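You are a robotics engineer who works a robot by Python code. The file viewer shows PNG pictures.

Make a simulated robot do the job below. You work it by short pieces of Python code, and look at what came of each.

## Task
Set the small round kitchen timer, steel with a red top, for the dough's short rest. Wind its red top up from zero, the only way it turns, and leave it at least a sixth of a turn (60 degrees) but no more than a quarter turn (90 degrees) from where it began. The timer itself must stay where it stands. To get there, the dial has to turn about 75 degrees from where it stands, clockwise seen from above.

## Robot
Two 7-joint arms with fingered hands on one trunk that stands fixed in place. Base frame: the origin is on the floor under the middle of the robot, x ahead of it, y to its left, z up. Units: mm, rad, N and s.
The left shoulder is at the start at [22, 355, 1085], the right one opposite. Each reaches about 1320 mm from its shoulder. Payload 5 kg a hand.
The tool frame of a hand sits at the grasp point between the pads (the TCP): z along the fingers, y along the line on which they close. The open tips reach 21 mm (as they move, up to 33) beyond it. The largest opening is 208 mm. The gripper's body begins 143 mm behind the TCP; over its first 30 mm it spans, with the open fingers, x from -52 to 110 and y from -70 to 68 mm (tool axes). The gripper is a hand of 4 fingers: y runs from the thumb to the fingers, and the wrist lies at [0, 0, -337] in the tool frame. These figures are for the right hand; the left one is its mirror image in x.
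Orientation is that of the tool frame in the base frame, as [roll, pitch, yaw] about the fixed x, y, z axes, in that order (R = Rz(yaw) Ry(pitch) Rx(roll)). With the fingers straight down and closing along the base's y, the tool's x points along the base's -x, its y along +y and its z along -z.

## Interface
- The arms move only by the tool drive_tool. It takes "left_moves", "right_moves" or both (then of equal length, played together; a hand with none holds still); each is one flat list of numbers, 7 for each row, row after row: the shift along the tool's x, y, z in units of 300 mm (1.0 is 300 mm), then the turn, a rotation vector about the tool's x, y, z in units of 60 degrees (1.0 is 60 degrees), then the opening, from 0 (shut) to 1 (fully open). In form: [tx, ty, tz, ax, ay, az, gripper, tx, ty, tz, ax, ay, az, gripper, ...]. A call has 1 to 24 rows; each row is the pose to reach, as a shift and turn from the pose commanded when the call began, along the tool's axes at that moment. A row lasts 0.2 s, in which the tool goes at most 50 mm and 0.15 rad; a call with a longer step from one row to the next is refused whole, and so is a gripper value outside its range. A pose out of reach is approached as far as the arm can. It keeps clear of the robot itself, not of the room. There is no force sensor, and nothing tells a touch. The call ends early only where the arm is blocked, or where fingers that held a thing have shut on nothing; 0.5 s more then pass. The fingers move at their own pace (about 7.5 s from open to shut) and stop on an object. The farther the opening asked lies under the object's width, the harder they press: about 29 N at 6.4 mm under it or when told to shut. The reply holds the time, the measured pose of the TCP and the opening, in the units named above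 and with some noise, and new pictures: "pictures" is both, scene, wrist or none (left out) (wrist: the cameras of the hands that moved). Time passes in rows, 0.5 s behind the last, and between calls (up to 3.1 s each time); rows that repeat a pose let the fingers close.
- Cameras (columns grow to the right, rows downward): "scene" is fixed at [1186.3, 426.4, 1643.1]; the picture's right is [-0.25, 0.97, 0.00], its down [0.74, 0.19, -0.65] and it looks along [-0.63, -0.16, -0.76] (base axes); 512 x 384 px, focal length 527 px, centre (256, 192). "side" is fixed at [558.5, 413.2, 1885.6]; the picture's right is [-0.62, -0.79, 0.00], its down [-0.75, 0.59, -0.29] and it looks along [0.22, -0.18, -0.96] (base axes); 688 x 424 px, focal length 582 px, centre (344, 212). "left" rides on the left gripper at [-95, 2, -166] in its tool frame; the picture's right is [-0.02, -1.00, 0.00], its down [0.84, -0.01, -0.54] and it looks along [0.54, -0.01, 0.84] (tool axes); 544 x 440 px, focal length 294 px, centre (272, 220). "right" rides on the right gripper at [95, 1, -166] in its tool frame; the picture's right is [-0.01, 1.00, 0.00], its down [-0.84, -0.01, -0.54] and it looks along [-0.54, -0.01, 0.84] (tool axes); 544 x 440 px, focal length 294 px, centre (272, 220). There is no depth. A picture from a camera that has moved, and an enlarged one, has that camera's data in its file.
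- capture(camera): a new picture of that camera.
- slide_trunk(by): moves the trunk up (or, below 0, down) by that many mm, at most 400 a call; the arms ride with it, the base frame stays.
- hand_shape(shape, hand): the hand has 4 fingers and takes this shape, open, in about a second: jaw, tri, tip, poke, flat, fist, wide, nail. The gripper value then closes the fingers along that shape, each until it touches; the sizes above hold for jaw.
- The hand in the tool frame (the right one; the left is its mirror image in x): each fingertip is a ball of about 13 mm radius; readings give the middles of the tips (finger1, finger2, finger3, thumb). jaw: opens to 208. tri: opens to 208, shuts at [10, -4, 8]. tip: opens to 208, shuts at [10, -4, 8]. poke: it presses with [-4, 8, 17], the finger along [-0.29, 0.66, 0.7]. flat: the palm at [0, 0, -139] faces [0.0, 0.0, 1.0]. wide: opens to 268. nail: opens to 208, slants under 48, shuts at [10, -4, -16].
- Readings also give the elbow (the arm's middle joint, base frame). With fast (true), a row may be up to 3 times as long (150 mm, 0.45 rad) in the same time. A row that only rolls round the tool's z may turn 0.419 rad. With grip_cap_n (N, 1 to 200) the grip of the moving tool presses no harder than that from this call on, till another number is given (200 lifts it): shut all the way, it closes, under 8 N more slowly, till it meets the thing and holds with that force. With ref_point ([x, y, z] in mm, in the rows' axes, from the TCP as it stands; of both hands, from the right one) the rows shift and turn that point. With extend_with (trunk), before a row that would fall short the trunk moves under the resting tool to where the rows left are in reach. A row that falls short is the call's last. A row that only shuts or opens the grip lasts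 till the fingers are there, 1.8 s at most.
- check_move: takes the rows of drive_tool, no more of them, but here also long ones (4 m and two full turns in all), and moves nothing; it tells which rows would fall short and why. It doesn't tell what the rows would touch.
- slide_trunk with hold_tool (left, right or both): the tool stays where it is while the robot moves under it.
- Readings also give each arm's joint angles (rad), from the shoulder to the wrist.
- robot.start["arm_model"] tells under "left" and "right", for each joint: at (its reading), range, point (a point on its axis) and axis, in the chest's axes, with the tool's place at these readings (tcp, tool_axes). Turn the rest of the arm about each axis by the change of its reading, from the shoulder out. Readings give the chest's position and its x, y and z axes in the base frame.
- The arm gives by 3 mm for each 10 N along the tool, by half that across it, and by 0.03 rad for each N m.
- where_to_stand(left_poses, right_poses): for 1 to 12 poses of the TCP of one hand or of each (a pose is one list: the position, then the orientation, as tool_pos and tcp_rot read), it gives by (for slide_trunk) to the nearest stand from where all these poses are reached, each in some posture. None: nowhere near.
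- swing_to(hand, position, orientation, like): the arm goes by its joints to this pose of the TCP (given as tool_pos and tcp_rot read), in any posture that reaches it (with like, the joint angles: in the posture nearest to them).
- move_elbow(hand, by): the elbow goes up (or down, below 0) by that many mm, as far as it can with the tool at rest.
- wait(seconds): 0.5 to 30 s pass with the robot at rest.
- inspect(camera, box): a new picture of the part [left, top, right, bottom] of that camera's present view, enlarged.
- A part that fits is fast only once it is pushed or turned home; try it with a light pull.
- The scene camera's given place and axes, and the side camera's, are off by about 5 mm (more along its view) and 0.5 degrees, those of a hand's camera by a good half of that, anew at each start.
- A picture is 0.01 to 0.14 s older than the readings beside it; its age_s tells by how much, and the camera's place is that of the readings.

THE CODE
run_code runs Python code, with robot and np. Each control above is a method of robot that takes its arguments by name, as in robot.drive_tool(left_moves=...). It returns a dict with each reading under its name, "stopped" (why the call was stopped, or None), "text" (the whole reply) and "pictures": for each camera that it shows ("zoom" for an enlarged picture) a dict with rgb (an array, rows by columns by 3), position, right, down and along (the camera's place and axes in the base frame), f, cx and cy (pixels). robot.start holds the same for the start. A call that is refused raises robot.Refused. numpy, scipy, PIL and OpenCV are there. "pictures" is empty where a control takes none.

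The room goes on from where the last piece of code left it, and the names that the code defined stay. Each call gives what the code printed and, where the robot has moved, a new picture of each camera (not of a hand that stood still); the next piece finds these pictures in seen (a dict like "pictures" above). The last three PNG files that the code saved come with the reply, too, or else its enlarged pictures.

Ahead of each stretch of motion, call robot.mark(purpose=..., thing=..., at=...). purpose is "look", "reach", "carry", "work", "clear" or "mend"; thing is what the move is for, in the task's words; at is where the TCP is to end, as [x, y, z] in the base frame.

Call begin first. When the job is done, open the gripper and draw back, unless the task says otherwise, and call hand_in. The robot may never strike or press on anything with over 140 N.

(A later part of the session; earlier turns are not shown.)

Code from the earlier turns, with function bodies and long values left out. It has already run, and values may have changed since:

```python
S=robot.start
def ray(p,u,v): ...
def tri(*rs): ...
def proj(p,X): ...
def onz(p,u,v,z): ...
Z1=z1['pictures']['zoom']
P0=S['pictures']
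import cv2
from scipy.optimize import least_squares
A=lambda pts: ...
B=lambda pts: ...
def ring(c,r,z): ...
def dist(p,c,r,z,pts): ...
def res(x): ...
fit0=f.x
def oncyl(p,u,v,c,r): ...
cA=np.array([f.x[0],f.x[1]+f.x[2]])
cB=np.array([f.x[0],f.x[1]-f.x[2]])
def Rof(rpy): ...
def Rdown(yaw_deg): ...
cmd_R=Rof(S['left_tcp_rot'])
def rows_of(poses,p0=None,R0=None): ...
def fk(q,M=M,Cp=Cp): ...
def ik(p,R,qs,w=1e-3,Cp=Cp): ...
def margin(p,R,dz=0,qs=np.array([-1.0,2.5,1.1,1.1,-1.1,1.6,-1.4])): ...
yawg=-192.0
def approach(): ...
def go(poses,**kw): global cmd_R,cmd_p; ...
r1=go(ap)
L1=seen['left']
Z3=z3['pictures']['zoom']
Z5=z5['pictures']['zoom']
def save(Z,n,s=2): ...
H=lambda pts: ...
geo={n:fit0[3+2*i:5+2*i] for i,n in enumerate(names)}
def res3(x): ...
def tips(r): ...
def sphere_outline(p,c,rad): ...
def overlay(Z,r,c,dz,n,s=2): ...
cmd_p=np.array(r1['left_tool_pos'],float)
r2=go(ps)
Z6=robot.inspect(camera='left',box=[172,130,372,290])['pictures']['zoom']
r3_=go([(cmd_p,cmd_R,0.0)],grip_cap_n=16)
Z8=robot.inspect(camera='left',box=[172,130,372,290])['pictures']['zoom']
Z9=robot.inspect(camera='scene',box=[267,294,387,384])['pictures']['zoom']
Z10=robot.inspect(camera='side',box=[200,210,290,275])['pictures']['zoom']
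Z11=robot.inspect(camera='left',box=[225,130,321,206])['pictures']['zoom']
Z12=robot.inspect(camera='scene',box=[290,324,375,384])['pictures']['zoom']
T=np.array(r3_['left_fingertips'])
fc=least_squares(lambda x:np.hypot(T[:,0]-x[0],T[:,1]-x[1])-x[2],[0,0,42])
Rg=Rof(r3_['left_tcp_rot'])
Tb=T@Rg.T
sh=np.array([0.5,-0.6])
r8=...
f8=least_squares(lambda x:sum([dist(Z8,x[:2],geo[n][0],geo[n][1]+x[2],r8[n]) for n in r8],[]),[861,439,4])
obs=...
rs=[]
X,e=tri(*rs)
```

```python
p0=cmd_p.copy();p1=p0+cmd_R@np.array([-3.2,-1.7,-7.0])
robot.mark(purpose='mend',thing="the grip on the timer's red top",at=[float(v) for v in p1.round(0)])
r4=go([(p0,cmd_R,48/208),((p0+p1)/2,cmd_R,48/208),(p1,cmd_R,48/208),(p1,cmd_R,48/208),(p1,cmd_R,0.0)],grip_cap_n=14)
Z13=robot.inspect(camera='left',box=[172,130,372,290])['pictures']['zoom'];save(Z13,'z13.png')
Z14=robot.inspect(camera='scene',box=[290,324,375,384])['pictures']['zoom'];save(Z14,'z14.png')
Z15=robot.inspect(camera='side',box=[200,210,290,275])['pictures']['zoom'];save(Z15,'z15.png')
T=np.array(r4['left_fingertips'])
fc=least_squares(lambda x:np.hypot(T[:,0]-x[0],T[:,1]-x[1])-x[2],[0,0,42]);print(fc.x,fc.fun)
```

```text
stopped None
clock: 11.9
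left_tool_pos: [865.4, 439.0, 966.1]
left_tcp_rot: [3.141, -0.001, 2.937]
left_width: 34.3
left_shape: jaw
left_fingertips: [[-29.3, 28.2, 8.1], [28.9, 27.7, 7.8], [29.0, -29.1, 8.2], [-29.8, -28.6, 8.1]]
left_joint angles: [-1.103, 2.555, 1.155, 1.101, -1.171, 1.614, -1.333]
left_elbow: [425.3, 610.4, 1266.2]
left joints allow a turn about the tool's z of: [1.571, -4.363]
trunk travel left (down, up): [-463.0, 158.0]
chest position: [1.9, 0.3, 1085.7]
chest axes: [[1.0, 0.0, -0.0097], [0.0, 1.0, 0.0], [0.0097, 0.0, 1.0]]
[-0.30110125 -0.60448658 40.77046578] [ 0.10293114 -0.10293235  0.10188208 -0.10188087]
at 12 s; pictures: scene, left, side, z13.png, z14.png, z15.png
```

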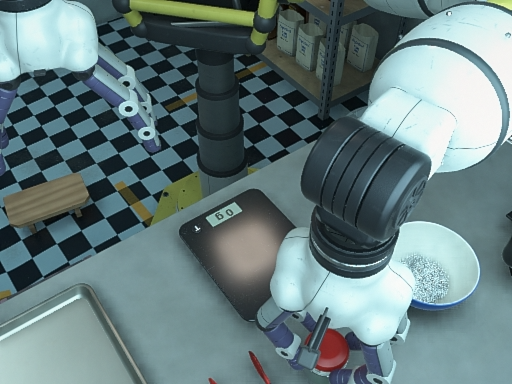

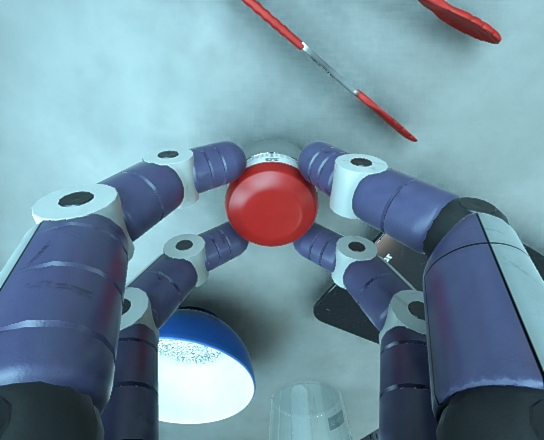

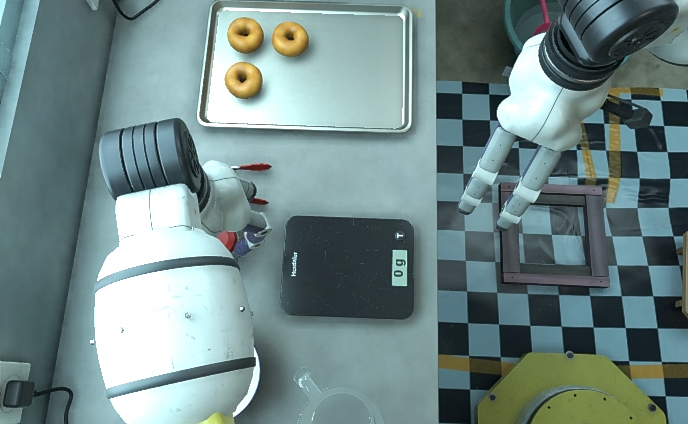

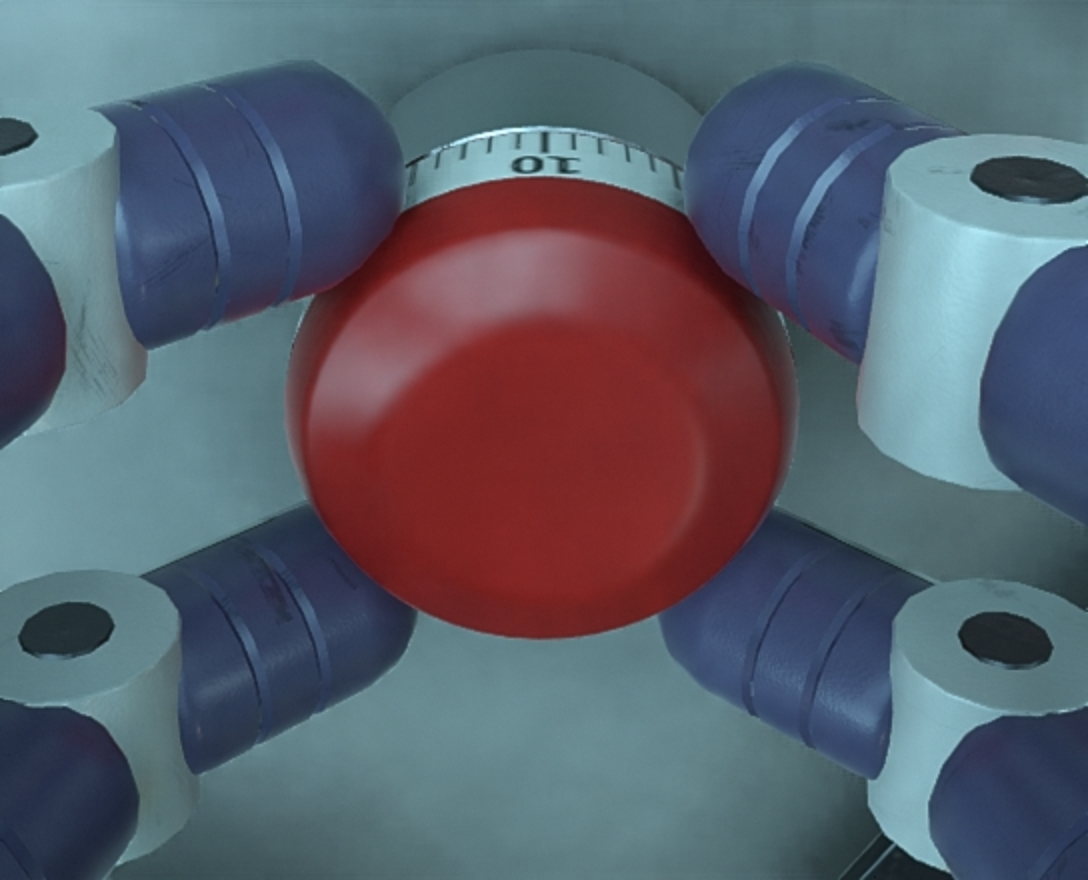

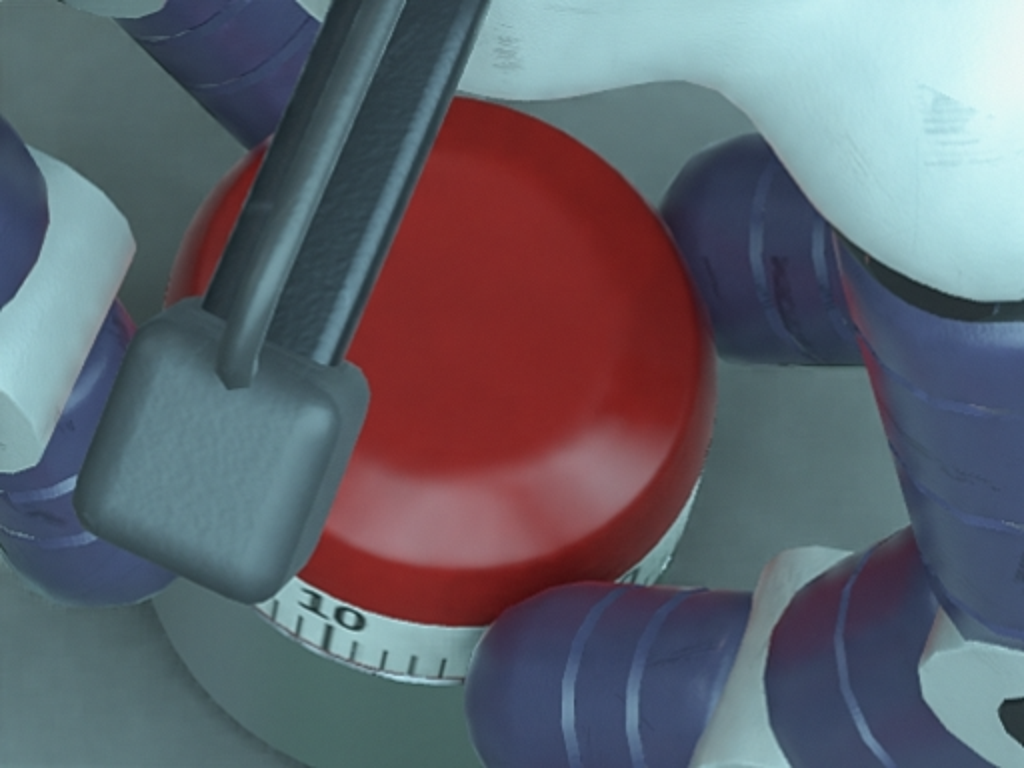

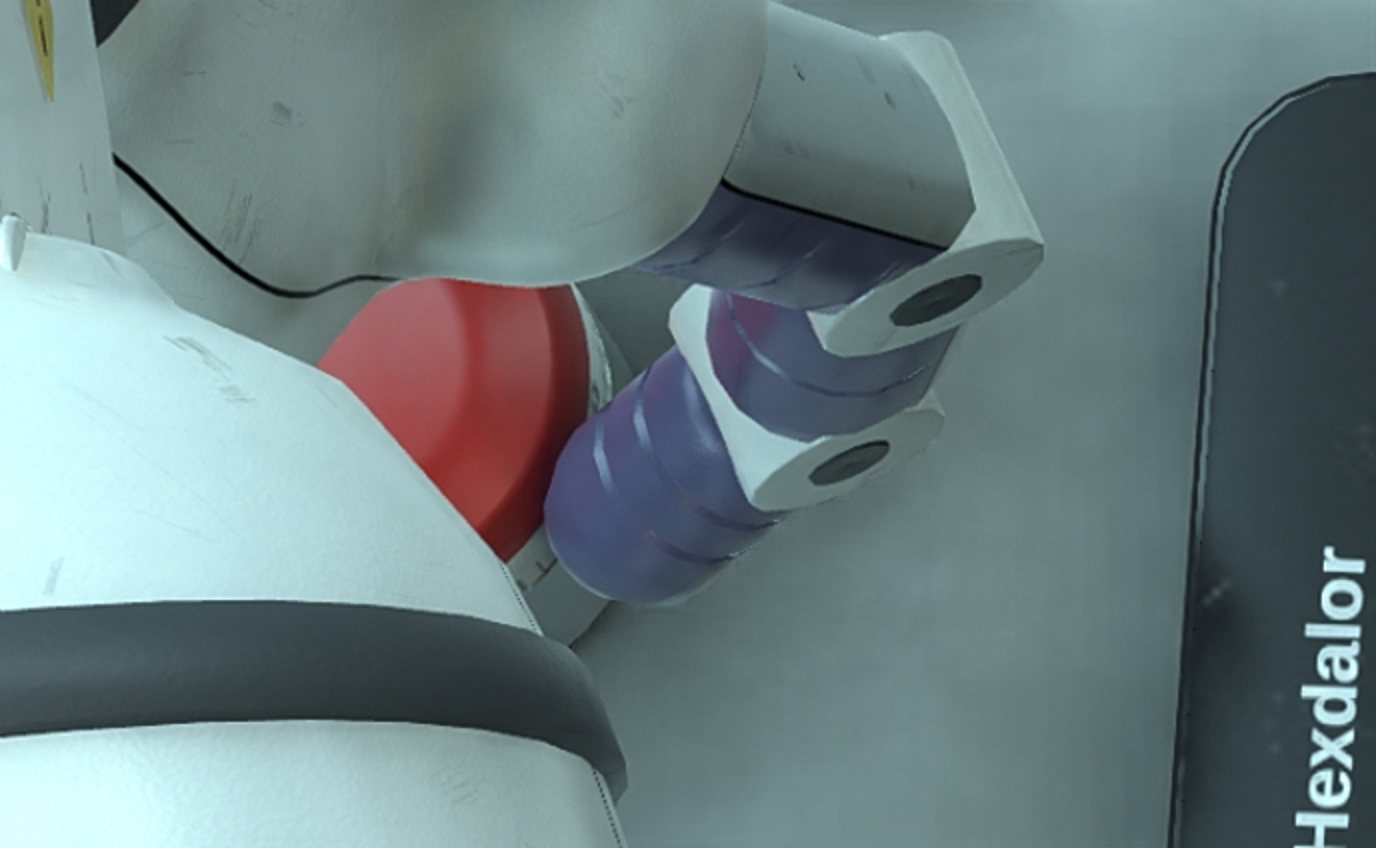

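```python
pg=cmd_p.copy();Rg0=cmd_R.copy();off=np.array([-0.3,-0.5,0]);axis=pg+Rg0@off
def turnpose(a,dz):
    R=Rdown(yawg-a);return (axis-R@off+[0,0,dz],R,0.0)
robot.mark(purpose='work',thing="the kitchen timer's red top",at=[865,439,964])
r5=go([turnpose(0.5,-2.0),turnpose(4,-2.5),turnpose(10,-2.5),turnpose(17,-2.5),turnpose(24,-2.5),turnpose(30,-2.5),turnpose(34,-2.5)])
Z16=robot.inspect(camera='left',box=[212,125,332,222])['pictures']['zoom'];save(Z16,'z16.png')
Z17=robot.inspect(camera='scene',box=[290,324,375,384])['pictures']['zoom'];save(Z17,'z17.png')
```

```text
stopped None
clock: 13.7
left_tool_pos: [864.7, 438.7, 965.5]
left_tcp_rot: [3.138, 0.003, 2.339]
left_width: 34.0
left_shape: jaw
left_fingertips: [[-29.3, 28.2, 8.1], [28.9, 27.7, 7.8], [28.8, -28.0, 7.9], [-30.3, -27.2, 7.2]]
left_joint angles: [-1.098, 2.553, 1.148, 1.107, -1.166, 1.607, -1.929]
left_elbow: [425.6, 607.6, 1270.4]
left joints allow a turn about the tool's z of: [1.047, -4.887]
trunk travel left (down, up): [-463.0, 158.0]
chest position: [1.8, 0.1, 1085.3]
chest axes: [[1.0, 0.0, -0.0097], [0.0, 1.0, 0.0002], [0.0097, -0.0002, 1.0]]
at 14 s; pictures: scene, left, side, z16.png, z17.png
```

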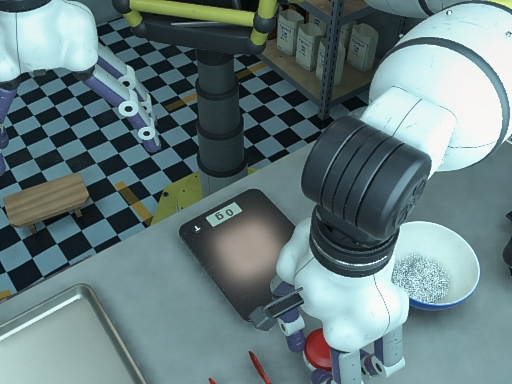

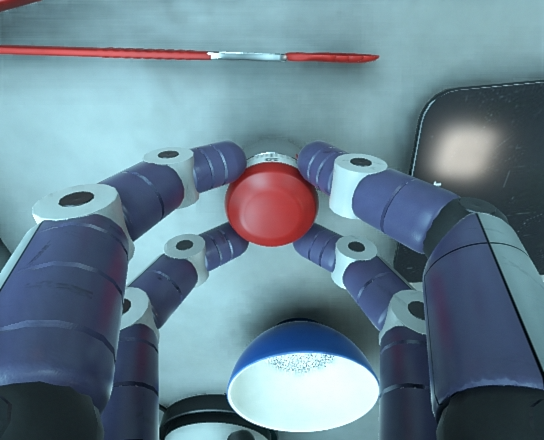

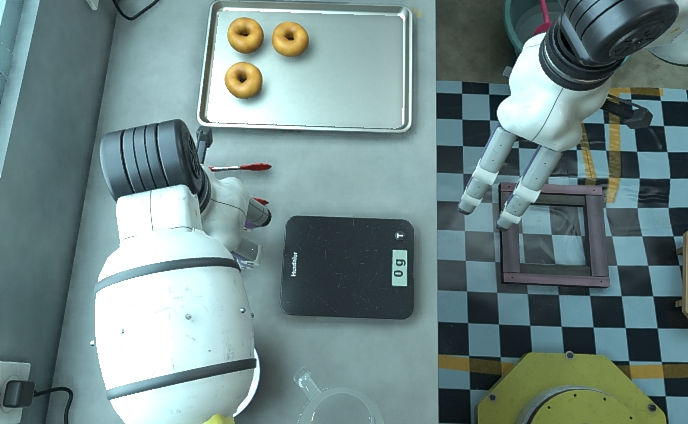

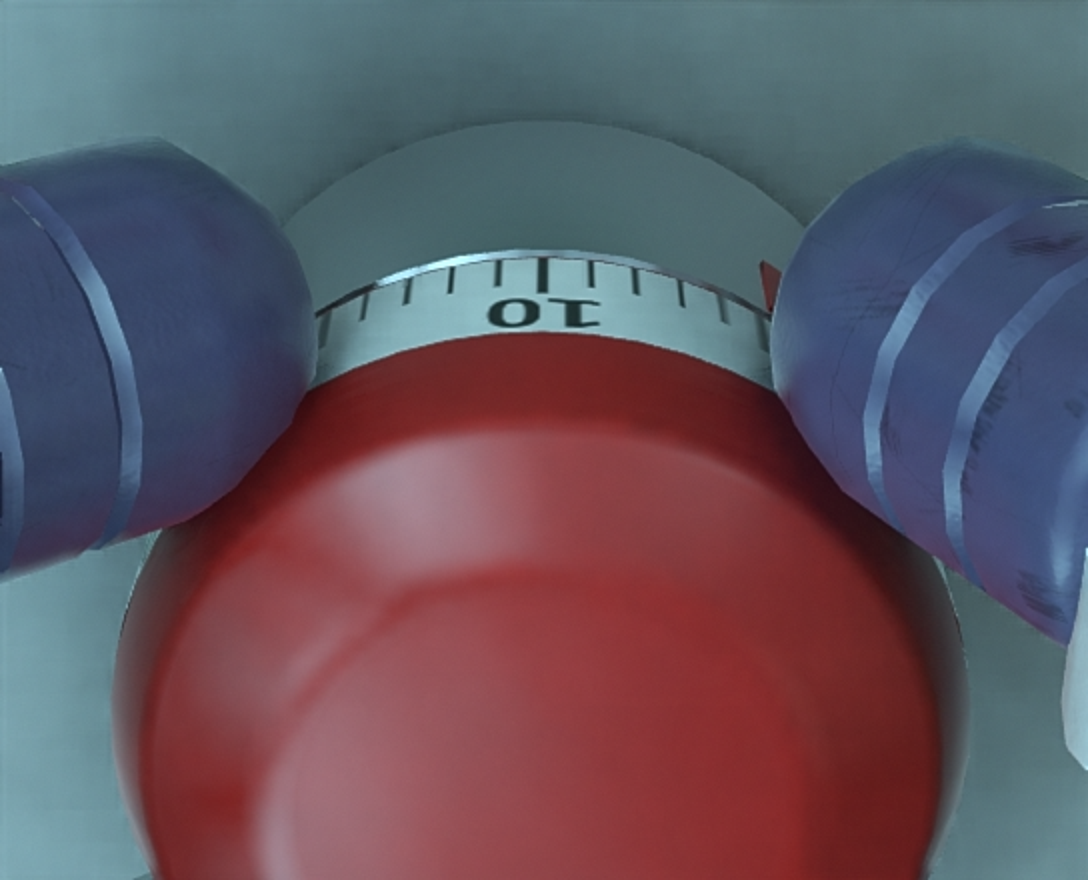

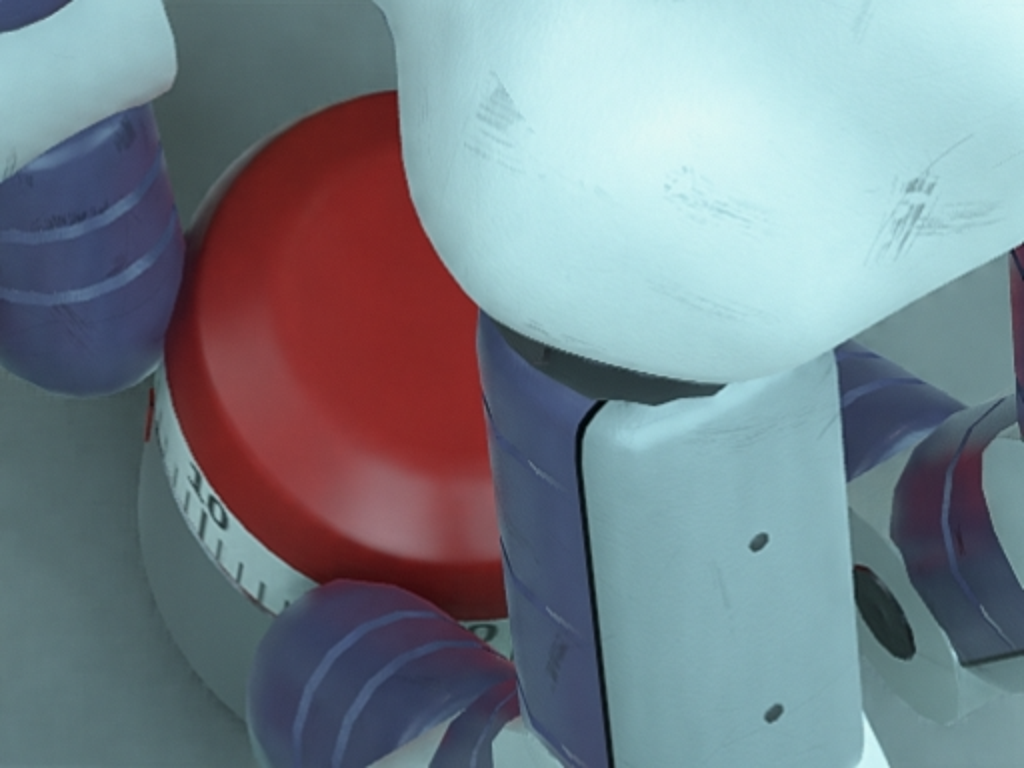

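```python
r6=go([turnpose(34,-5.0),turnpose(35,-5.5),turnpose(39,-5.5),turnpose(45,-5.5),turnpose(51,-5.5),turnpose(57,-5.5),turnpose(63,-5.5),turnpose(69,-5.5),turnpose(75,-5.5),turnpose(79.5,-5.5),turnpose(82,-5.5)])
Z18=robot.inspect(camera='left',box=[212,125,332,222])['pictures']['zoom'];save(Z18,'z18.png')
Z19=robot.inspect(camera='scene',box=[290,324,375,384])['pictures']['zoom'];save(Z19,'z19.png')
```

```text
stopped None
clock: 16.3
left_tool_pos: [865.6, 437.9, 967.3]
left_tcp_rot: [3.136, -0.002, 1.501]
left_width: 34.3
left_shape: jaw
left_fingertips: [[-29.3, 28.2, 8.1], [28.9, 27.7, 7.8], [28.8, -28.0, 7.9], [-30.3, -27.2, 7.2]]
left_joint angles: [-1.098, 2.557, 1.145, 1.101, -1.164, 1.606, -2.768]
left_elbow: [426.1, 608.0, 1268.9]
left joints allow a turn about the tool's z of: [0.175, -5.76]
trunk travel left (down, up): [-463.0, 158.0]
chest position: [1.3, 0.8, 1085.6]
chest axes: [[1.0, 0.0, -0.0095], [0.0, 1.0, 0.0002], [0.0095, -0.0002, 1.0]]
at 16 s; pictures: scene, left, side, z18.png, z19.png
```

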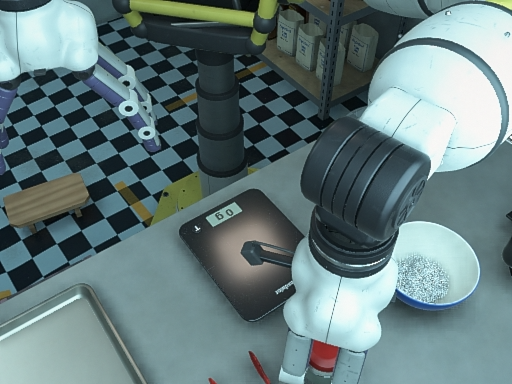

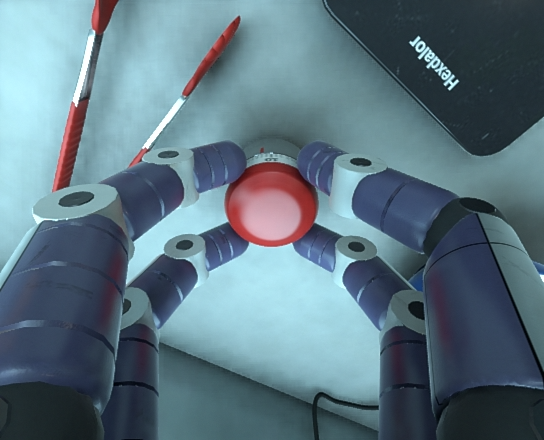

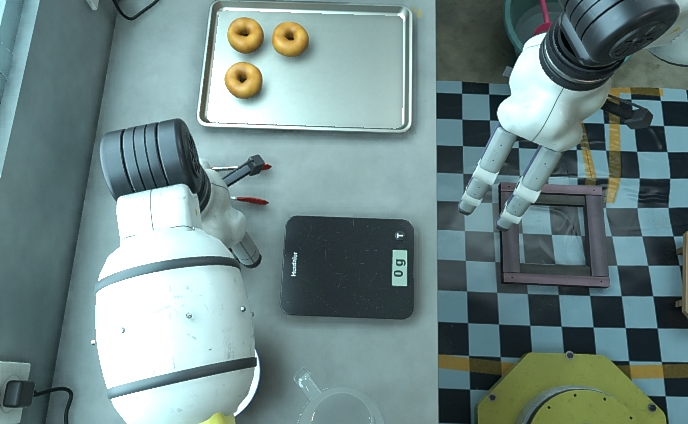

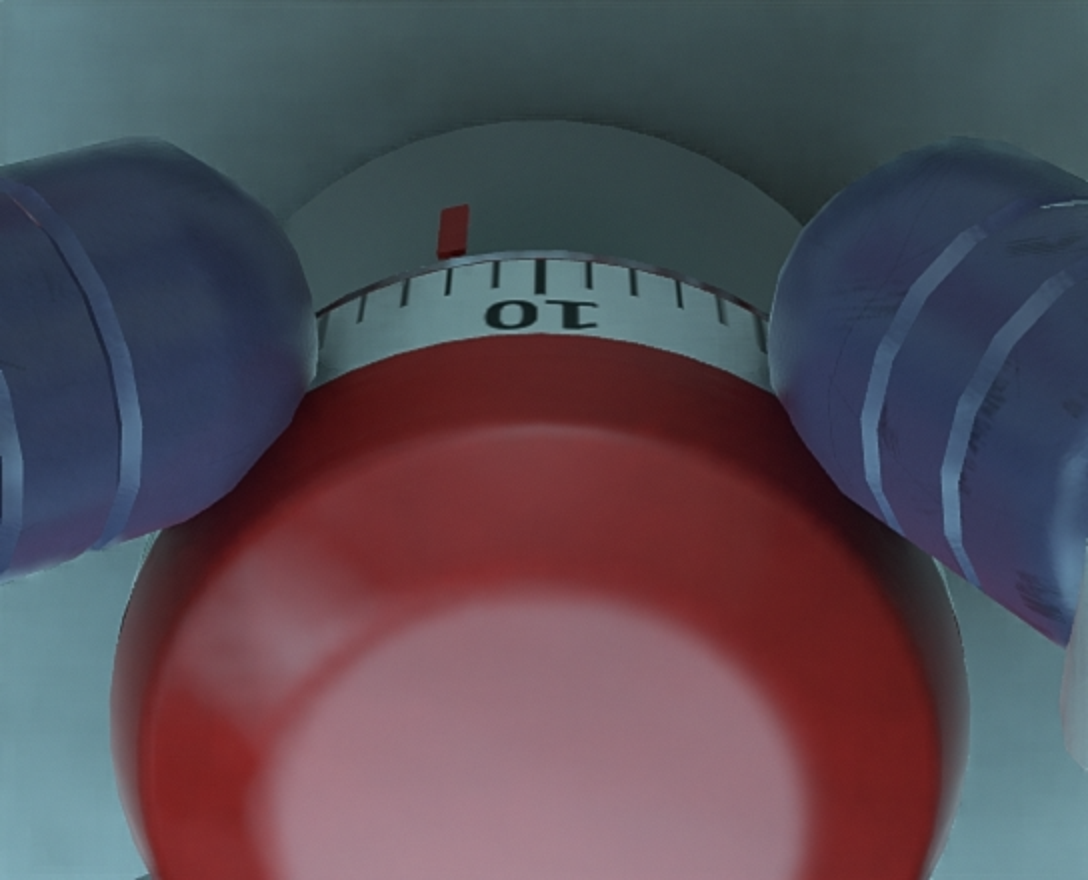

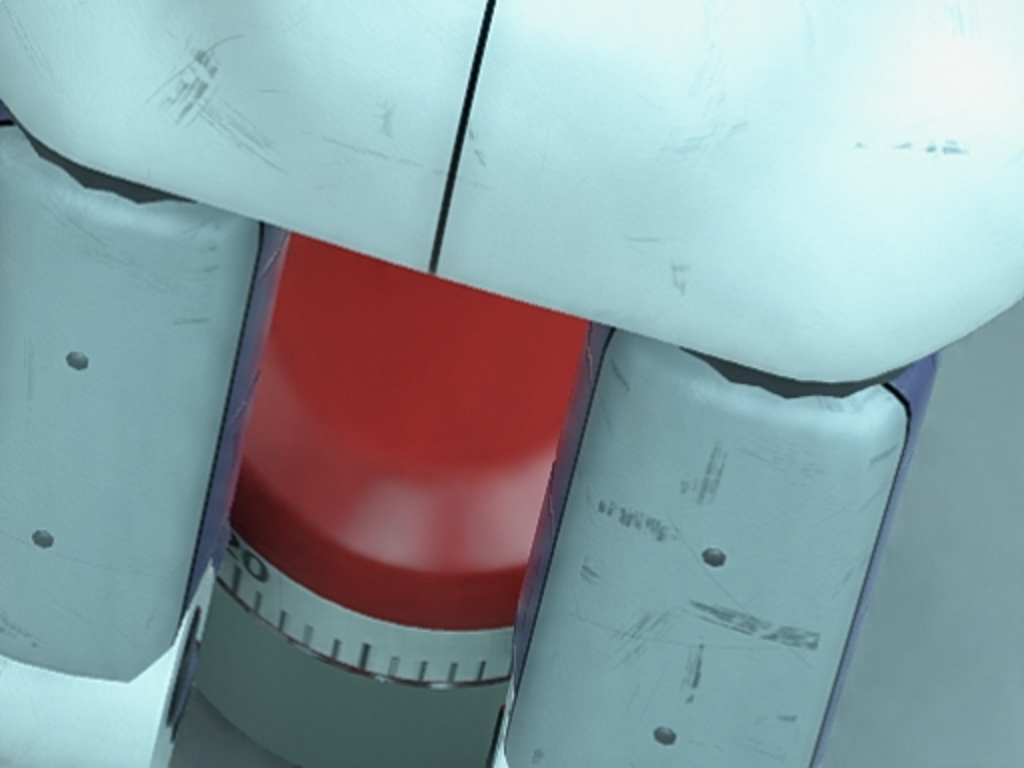

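```python
robot.mark(purpose='mend',thing="the kitchen timer, back to how it stood",at=[865,439,966])
r7=go([turnpose(82,-1.5),turnpose(82,0.9),turnpose(81,0.9),turnpose(78,0.9),turnpose(74.5,0.9),turnpose(72,0.9),turnpose(71,0.7)])
Z20=robot.inspect(camera='left',box=[212,125,332,222])['pictures']['zoom'];save(Z20,'z20.png')
Z21=robot.inspect(camera='scene',box=[290,324,375,384])['pictures']['zoom'];save(Z21,'z21.png')
```

```text
stopped None
clock: 18.2
left_tool_pos: [864.6, 438.7, 967.2]
left_tcp_rot: [3.139, -0.004, 1.695]
left_width: 32.9
left_shape: jaw
left_fingertips: [[-29.3, 28.2, 8.1], [28.9, 27.7, 7.8], [28.8, -28.0, 7.9], [-29.7, -27.8, 8.3]]
left_joint angles: [-1.093, 2.559, 1.14, 1.101, -1.159, 1.611, -2.574]
left_elbow: [424.3, 607.1, 1272.9]
left joints allow a turn about the tool's z of: [0.349, -5.585]
trunk travel left (down, up): [-463.0, 158.0]
chest position: [2.7, 0.5, 1084.3]
chest axes: [[1.0, 0.0, -0.0099], [0.0, 1.0, 0.0], [0.0099, 0.0, 1.0]]
at 18 s; pictures: scene, left, side, z20.png, z21.png
```

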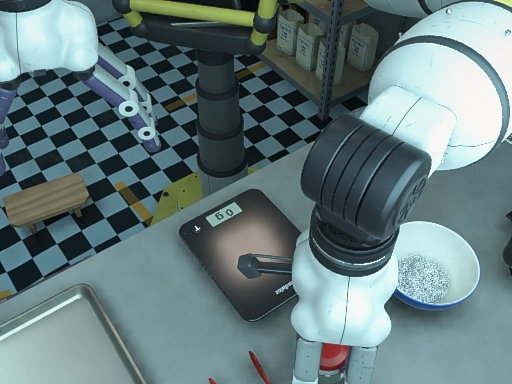

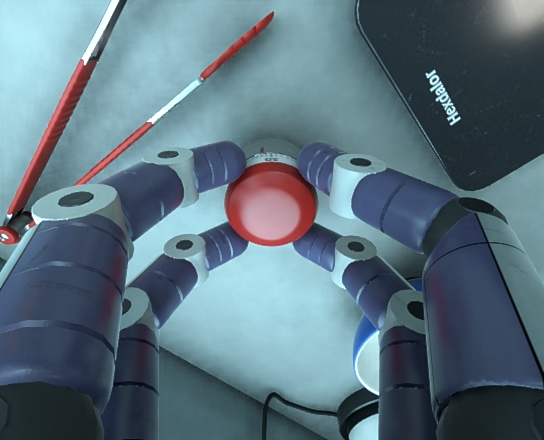

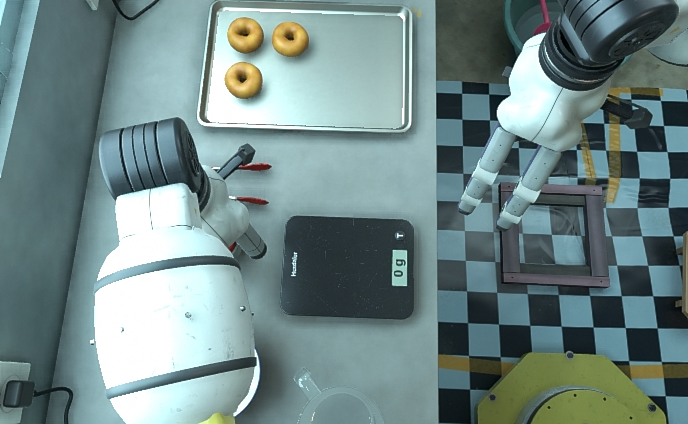

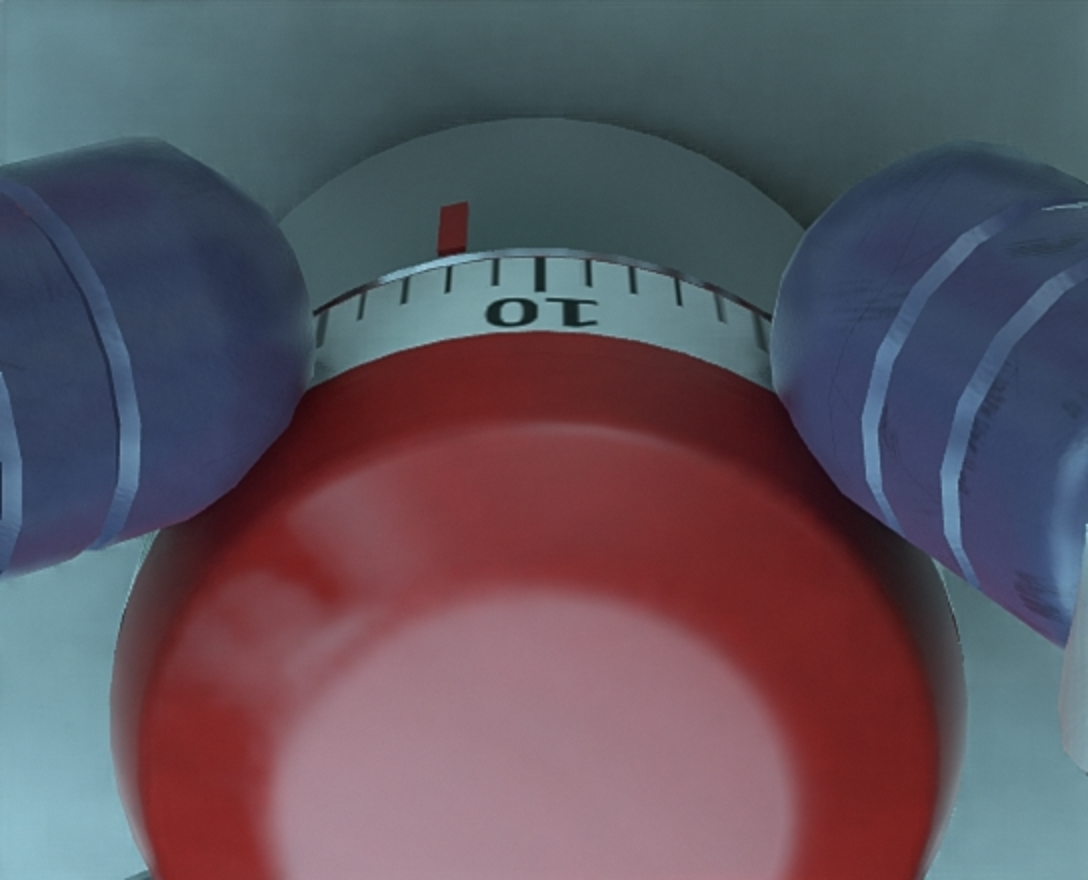

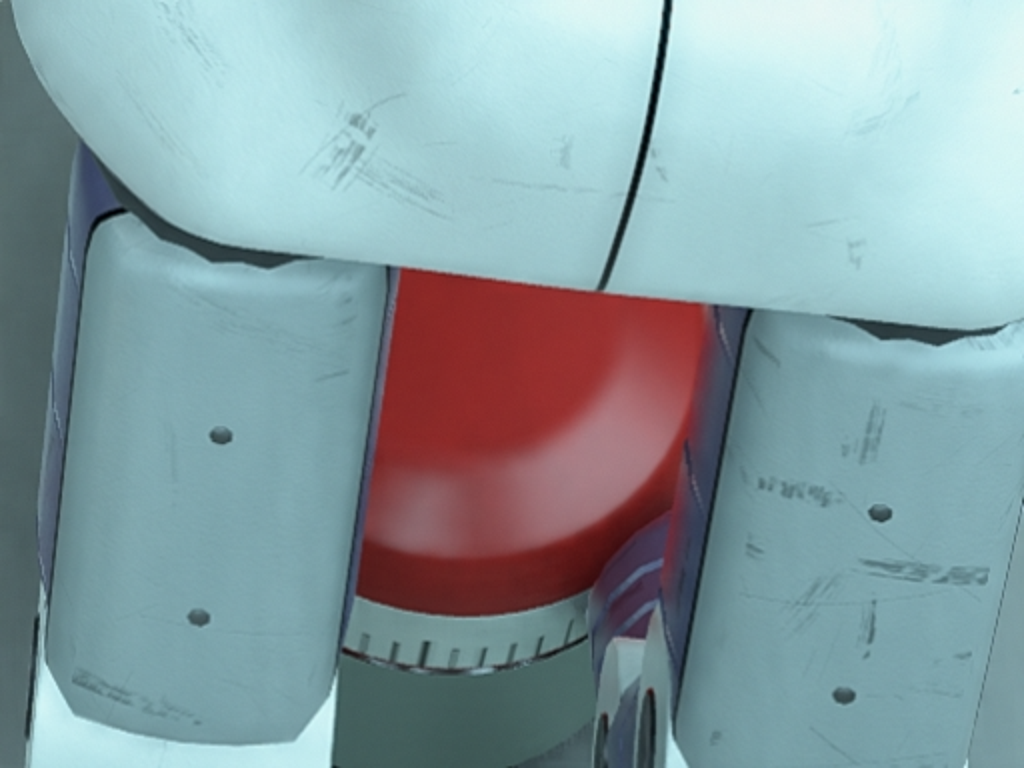

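```python
pe,Re,_=turnpose(71,-0.6)
end=np.array([780.,452.,1095.])
ps=[(pe,Re,0.0),(pe,Re,66/208)]
c=[pe,pe+[0,0,70],pe+[-20,3,105],end];n=10
ret=[]
for i in range(1,n+1):
    t=i/n;s=t*t*(3-2*t)
    ret.append(((1-s)**3*c[0]+3*(1-s)**2*s*c[1]+3*(1-s)*s*s*c[2]+s**3*c[3],Re,(66+54*t)/208))
chk=robot.check_move(left_moves=rows_of(ps+ret));print(chk['text'])
if 'every row is in reach' in chk['text']:
    robot.mark(purpose='clear',thing='the kitchen timer',at=[780,452,1095])
    r8=go(ps+ret)
    Z22=robot.inspect(camera='scene',box=[287,314,367,384])['pictures']['zoom'];save(Z22,'z22.png')
    Lc=robot.capture(camera='left')['pictures']['left'];u,v=proj(Lc,[864,439,950]);print(u,v)
    Z23=robot.inspect(camera='left',box=[int(u-55),max(0,int(v-48)),int(u+55),int(v+42)])['pictures']['zoom'];save(Z23,'z23.png')
    save(Z1,'z1.png')
```

```text
every row is in reach
left fingertips at the last pose, as now bent (base frame): [[813.0, 428.0, 1085.0], [806.0, 486.0, 1085.0], [750.0, 479.0, 1085.0], [757.0, 420.0, 1085.0]]
stopped None
clock: 21.8
left_tool_pos: [781.9, 455.7, 1094.4]
left_tcp_rot: [3.135, -0.002, 1.695]
left_width: 117.8
left_shape: jaw
left_fingertips: [[-29.3, 71.8, 7.8], [28.8, 71.9, 7.9], [29.6, -72.6, 8.2], [-29.9, -72.1, 7.5]]
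left_joint angles: [-0.915, 2.461, 1.175, 1.248, -1.122, 1.758, -2.508]
left_elbow: [365.8, 649.6, 1323.3]
left joints allow a turn about the tool's z of: [0.524, -5.585]
trunk travel left (down, up): [-463.0, 158.0]
chest position: [2.3, 0.4, 1084.7]
chest axes: [[1.0, -0.0001, -0.0095], [0.0001, 1.0, 0.0001], [0.0095, -0.0001, 1.0]]
194.7576533761872 111.63028771170403
at 22 s; pictures: scene, left, side, z22.png, z23.png, z1.png
```

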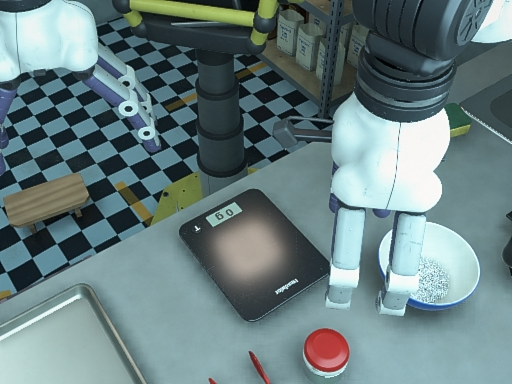

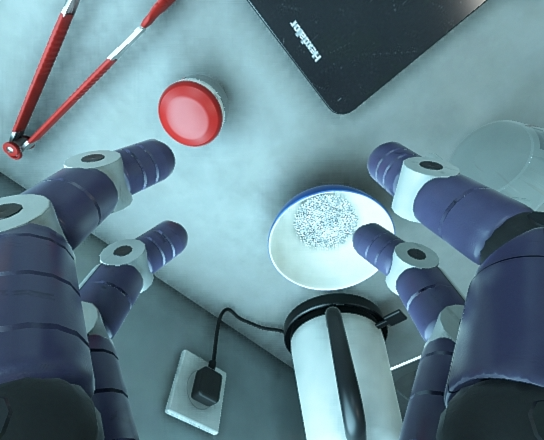

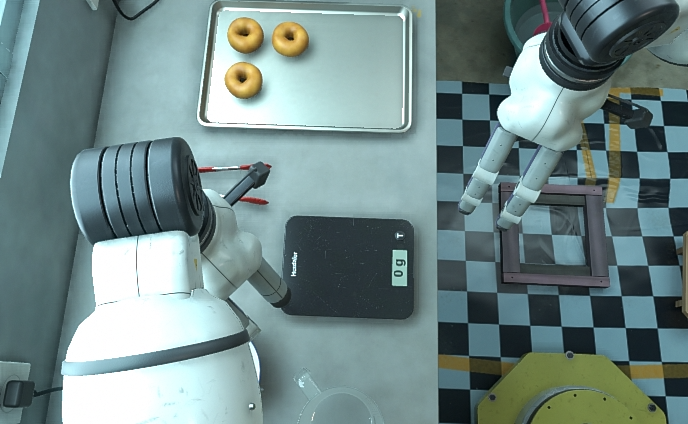

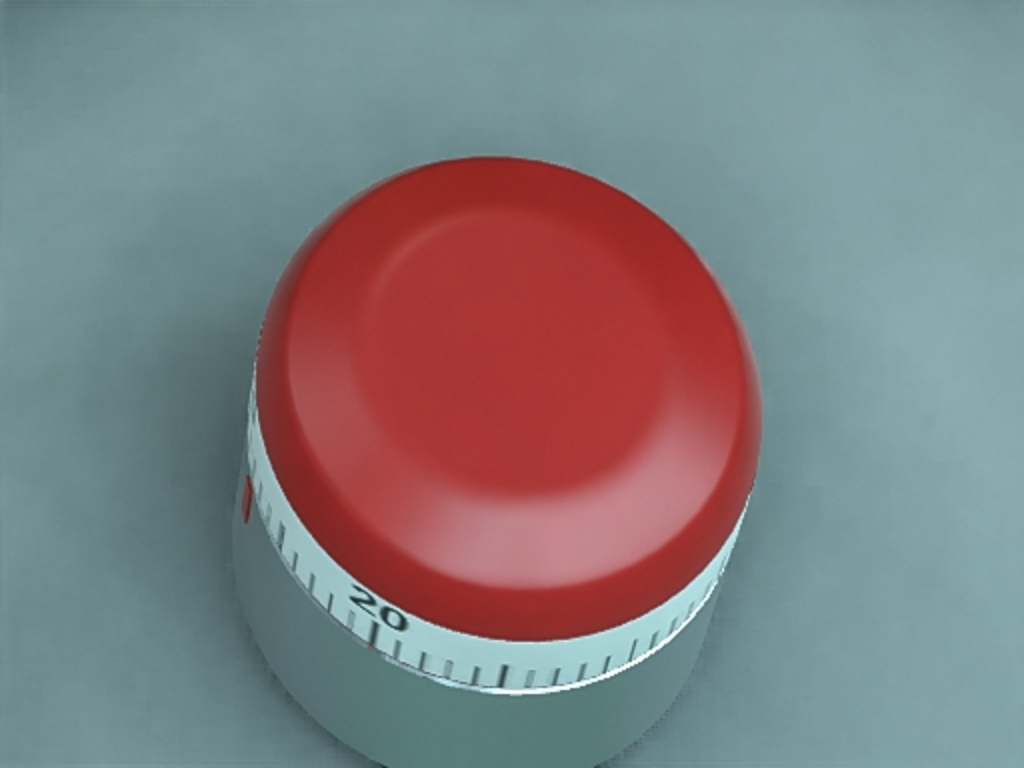

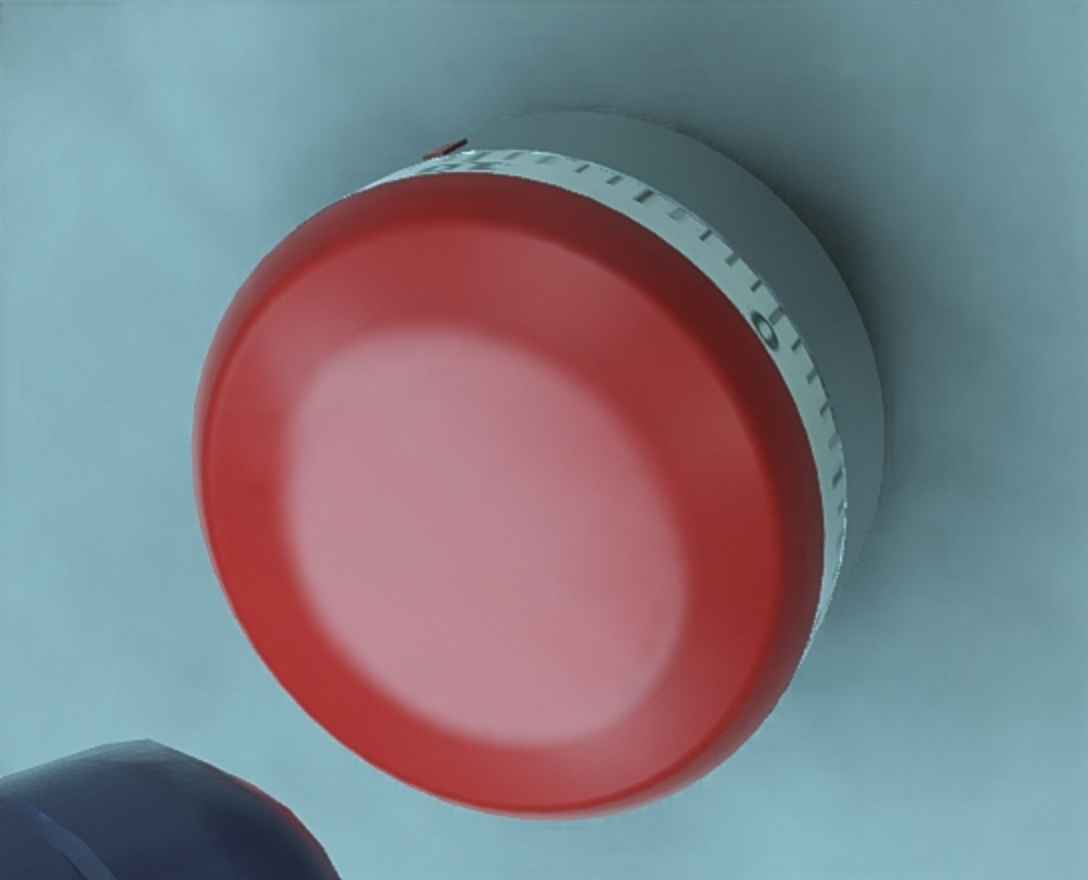

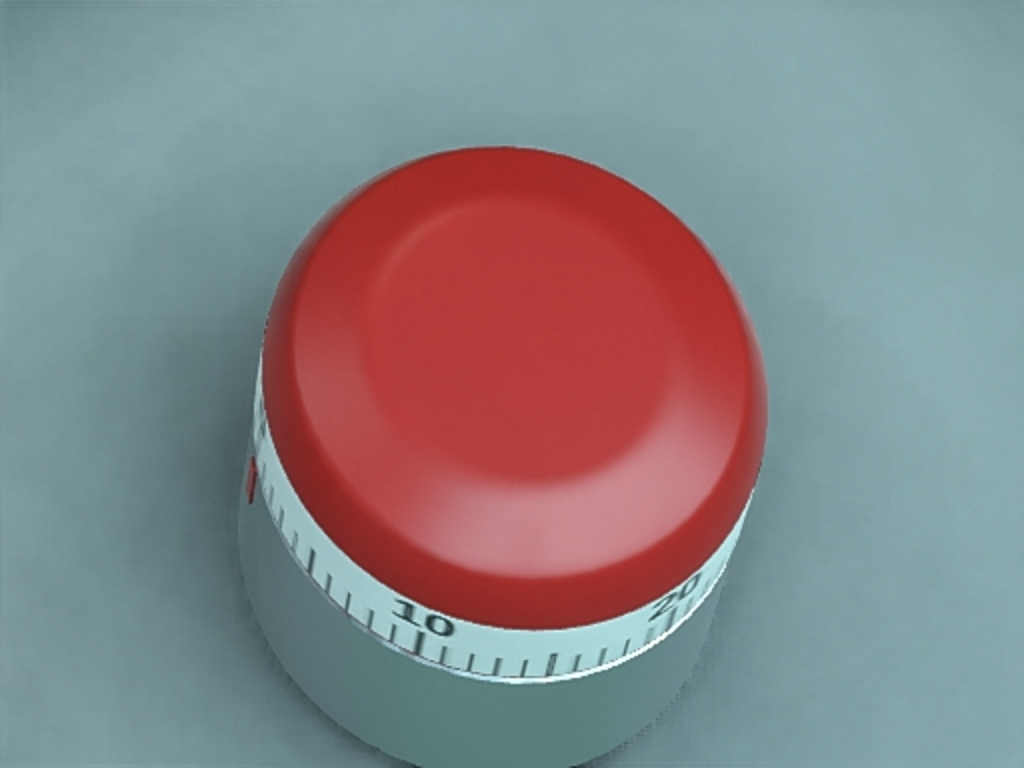

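```python
def redc(Z):
    im=Z['rgb'].astype(int);m=((im[...,0]-im[...,1])>25).astype(np.uint8)
    n,l,st,c=cv2.connectedComponentsWithStats(m);return c[1+np.argmax(st[1:,4])]
d=onz(Z22,*redc(Z22),960)-onz(Z1,*redc(Z1),960);print('shift mm',d.round(1))
for n,q in (('ptr',(246,500)),('15',(281,537)),('20',(374,634)),('25',(503,677))):
    print(n,oncyl(Z22,q[0]/2,q[1]/2,cA+d[:2],fit0[7]))
print('at start: ptr -69.0, 15 at 20.6, 20 at 51.1')
```

```text
shift mm [ 1.6 -0.5  0. ]
ptr (np.float64(-67.9), np.float64(932.2))
15 (np.float64(-49.2), np.float64(944.1))
20 (np.float64(-19.3), np.float64(943.9))
25 (np.float64(10.8), np.float64(943.5))
at start: ptr -69.0, 15 at 20.6, 20 at 51.1
at 22 s; pictures: none, as the robot has not moved
```

Request:
hand_in()

```text
Handed in.
```

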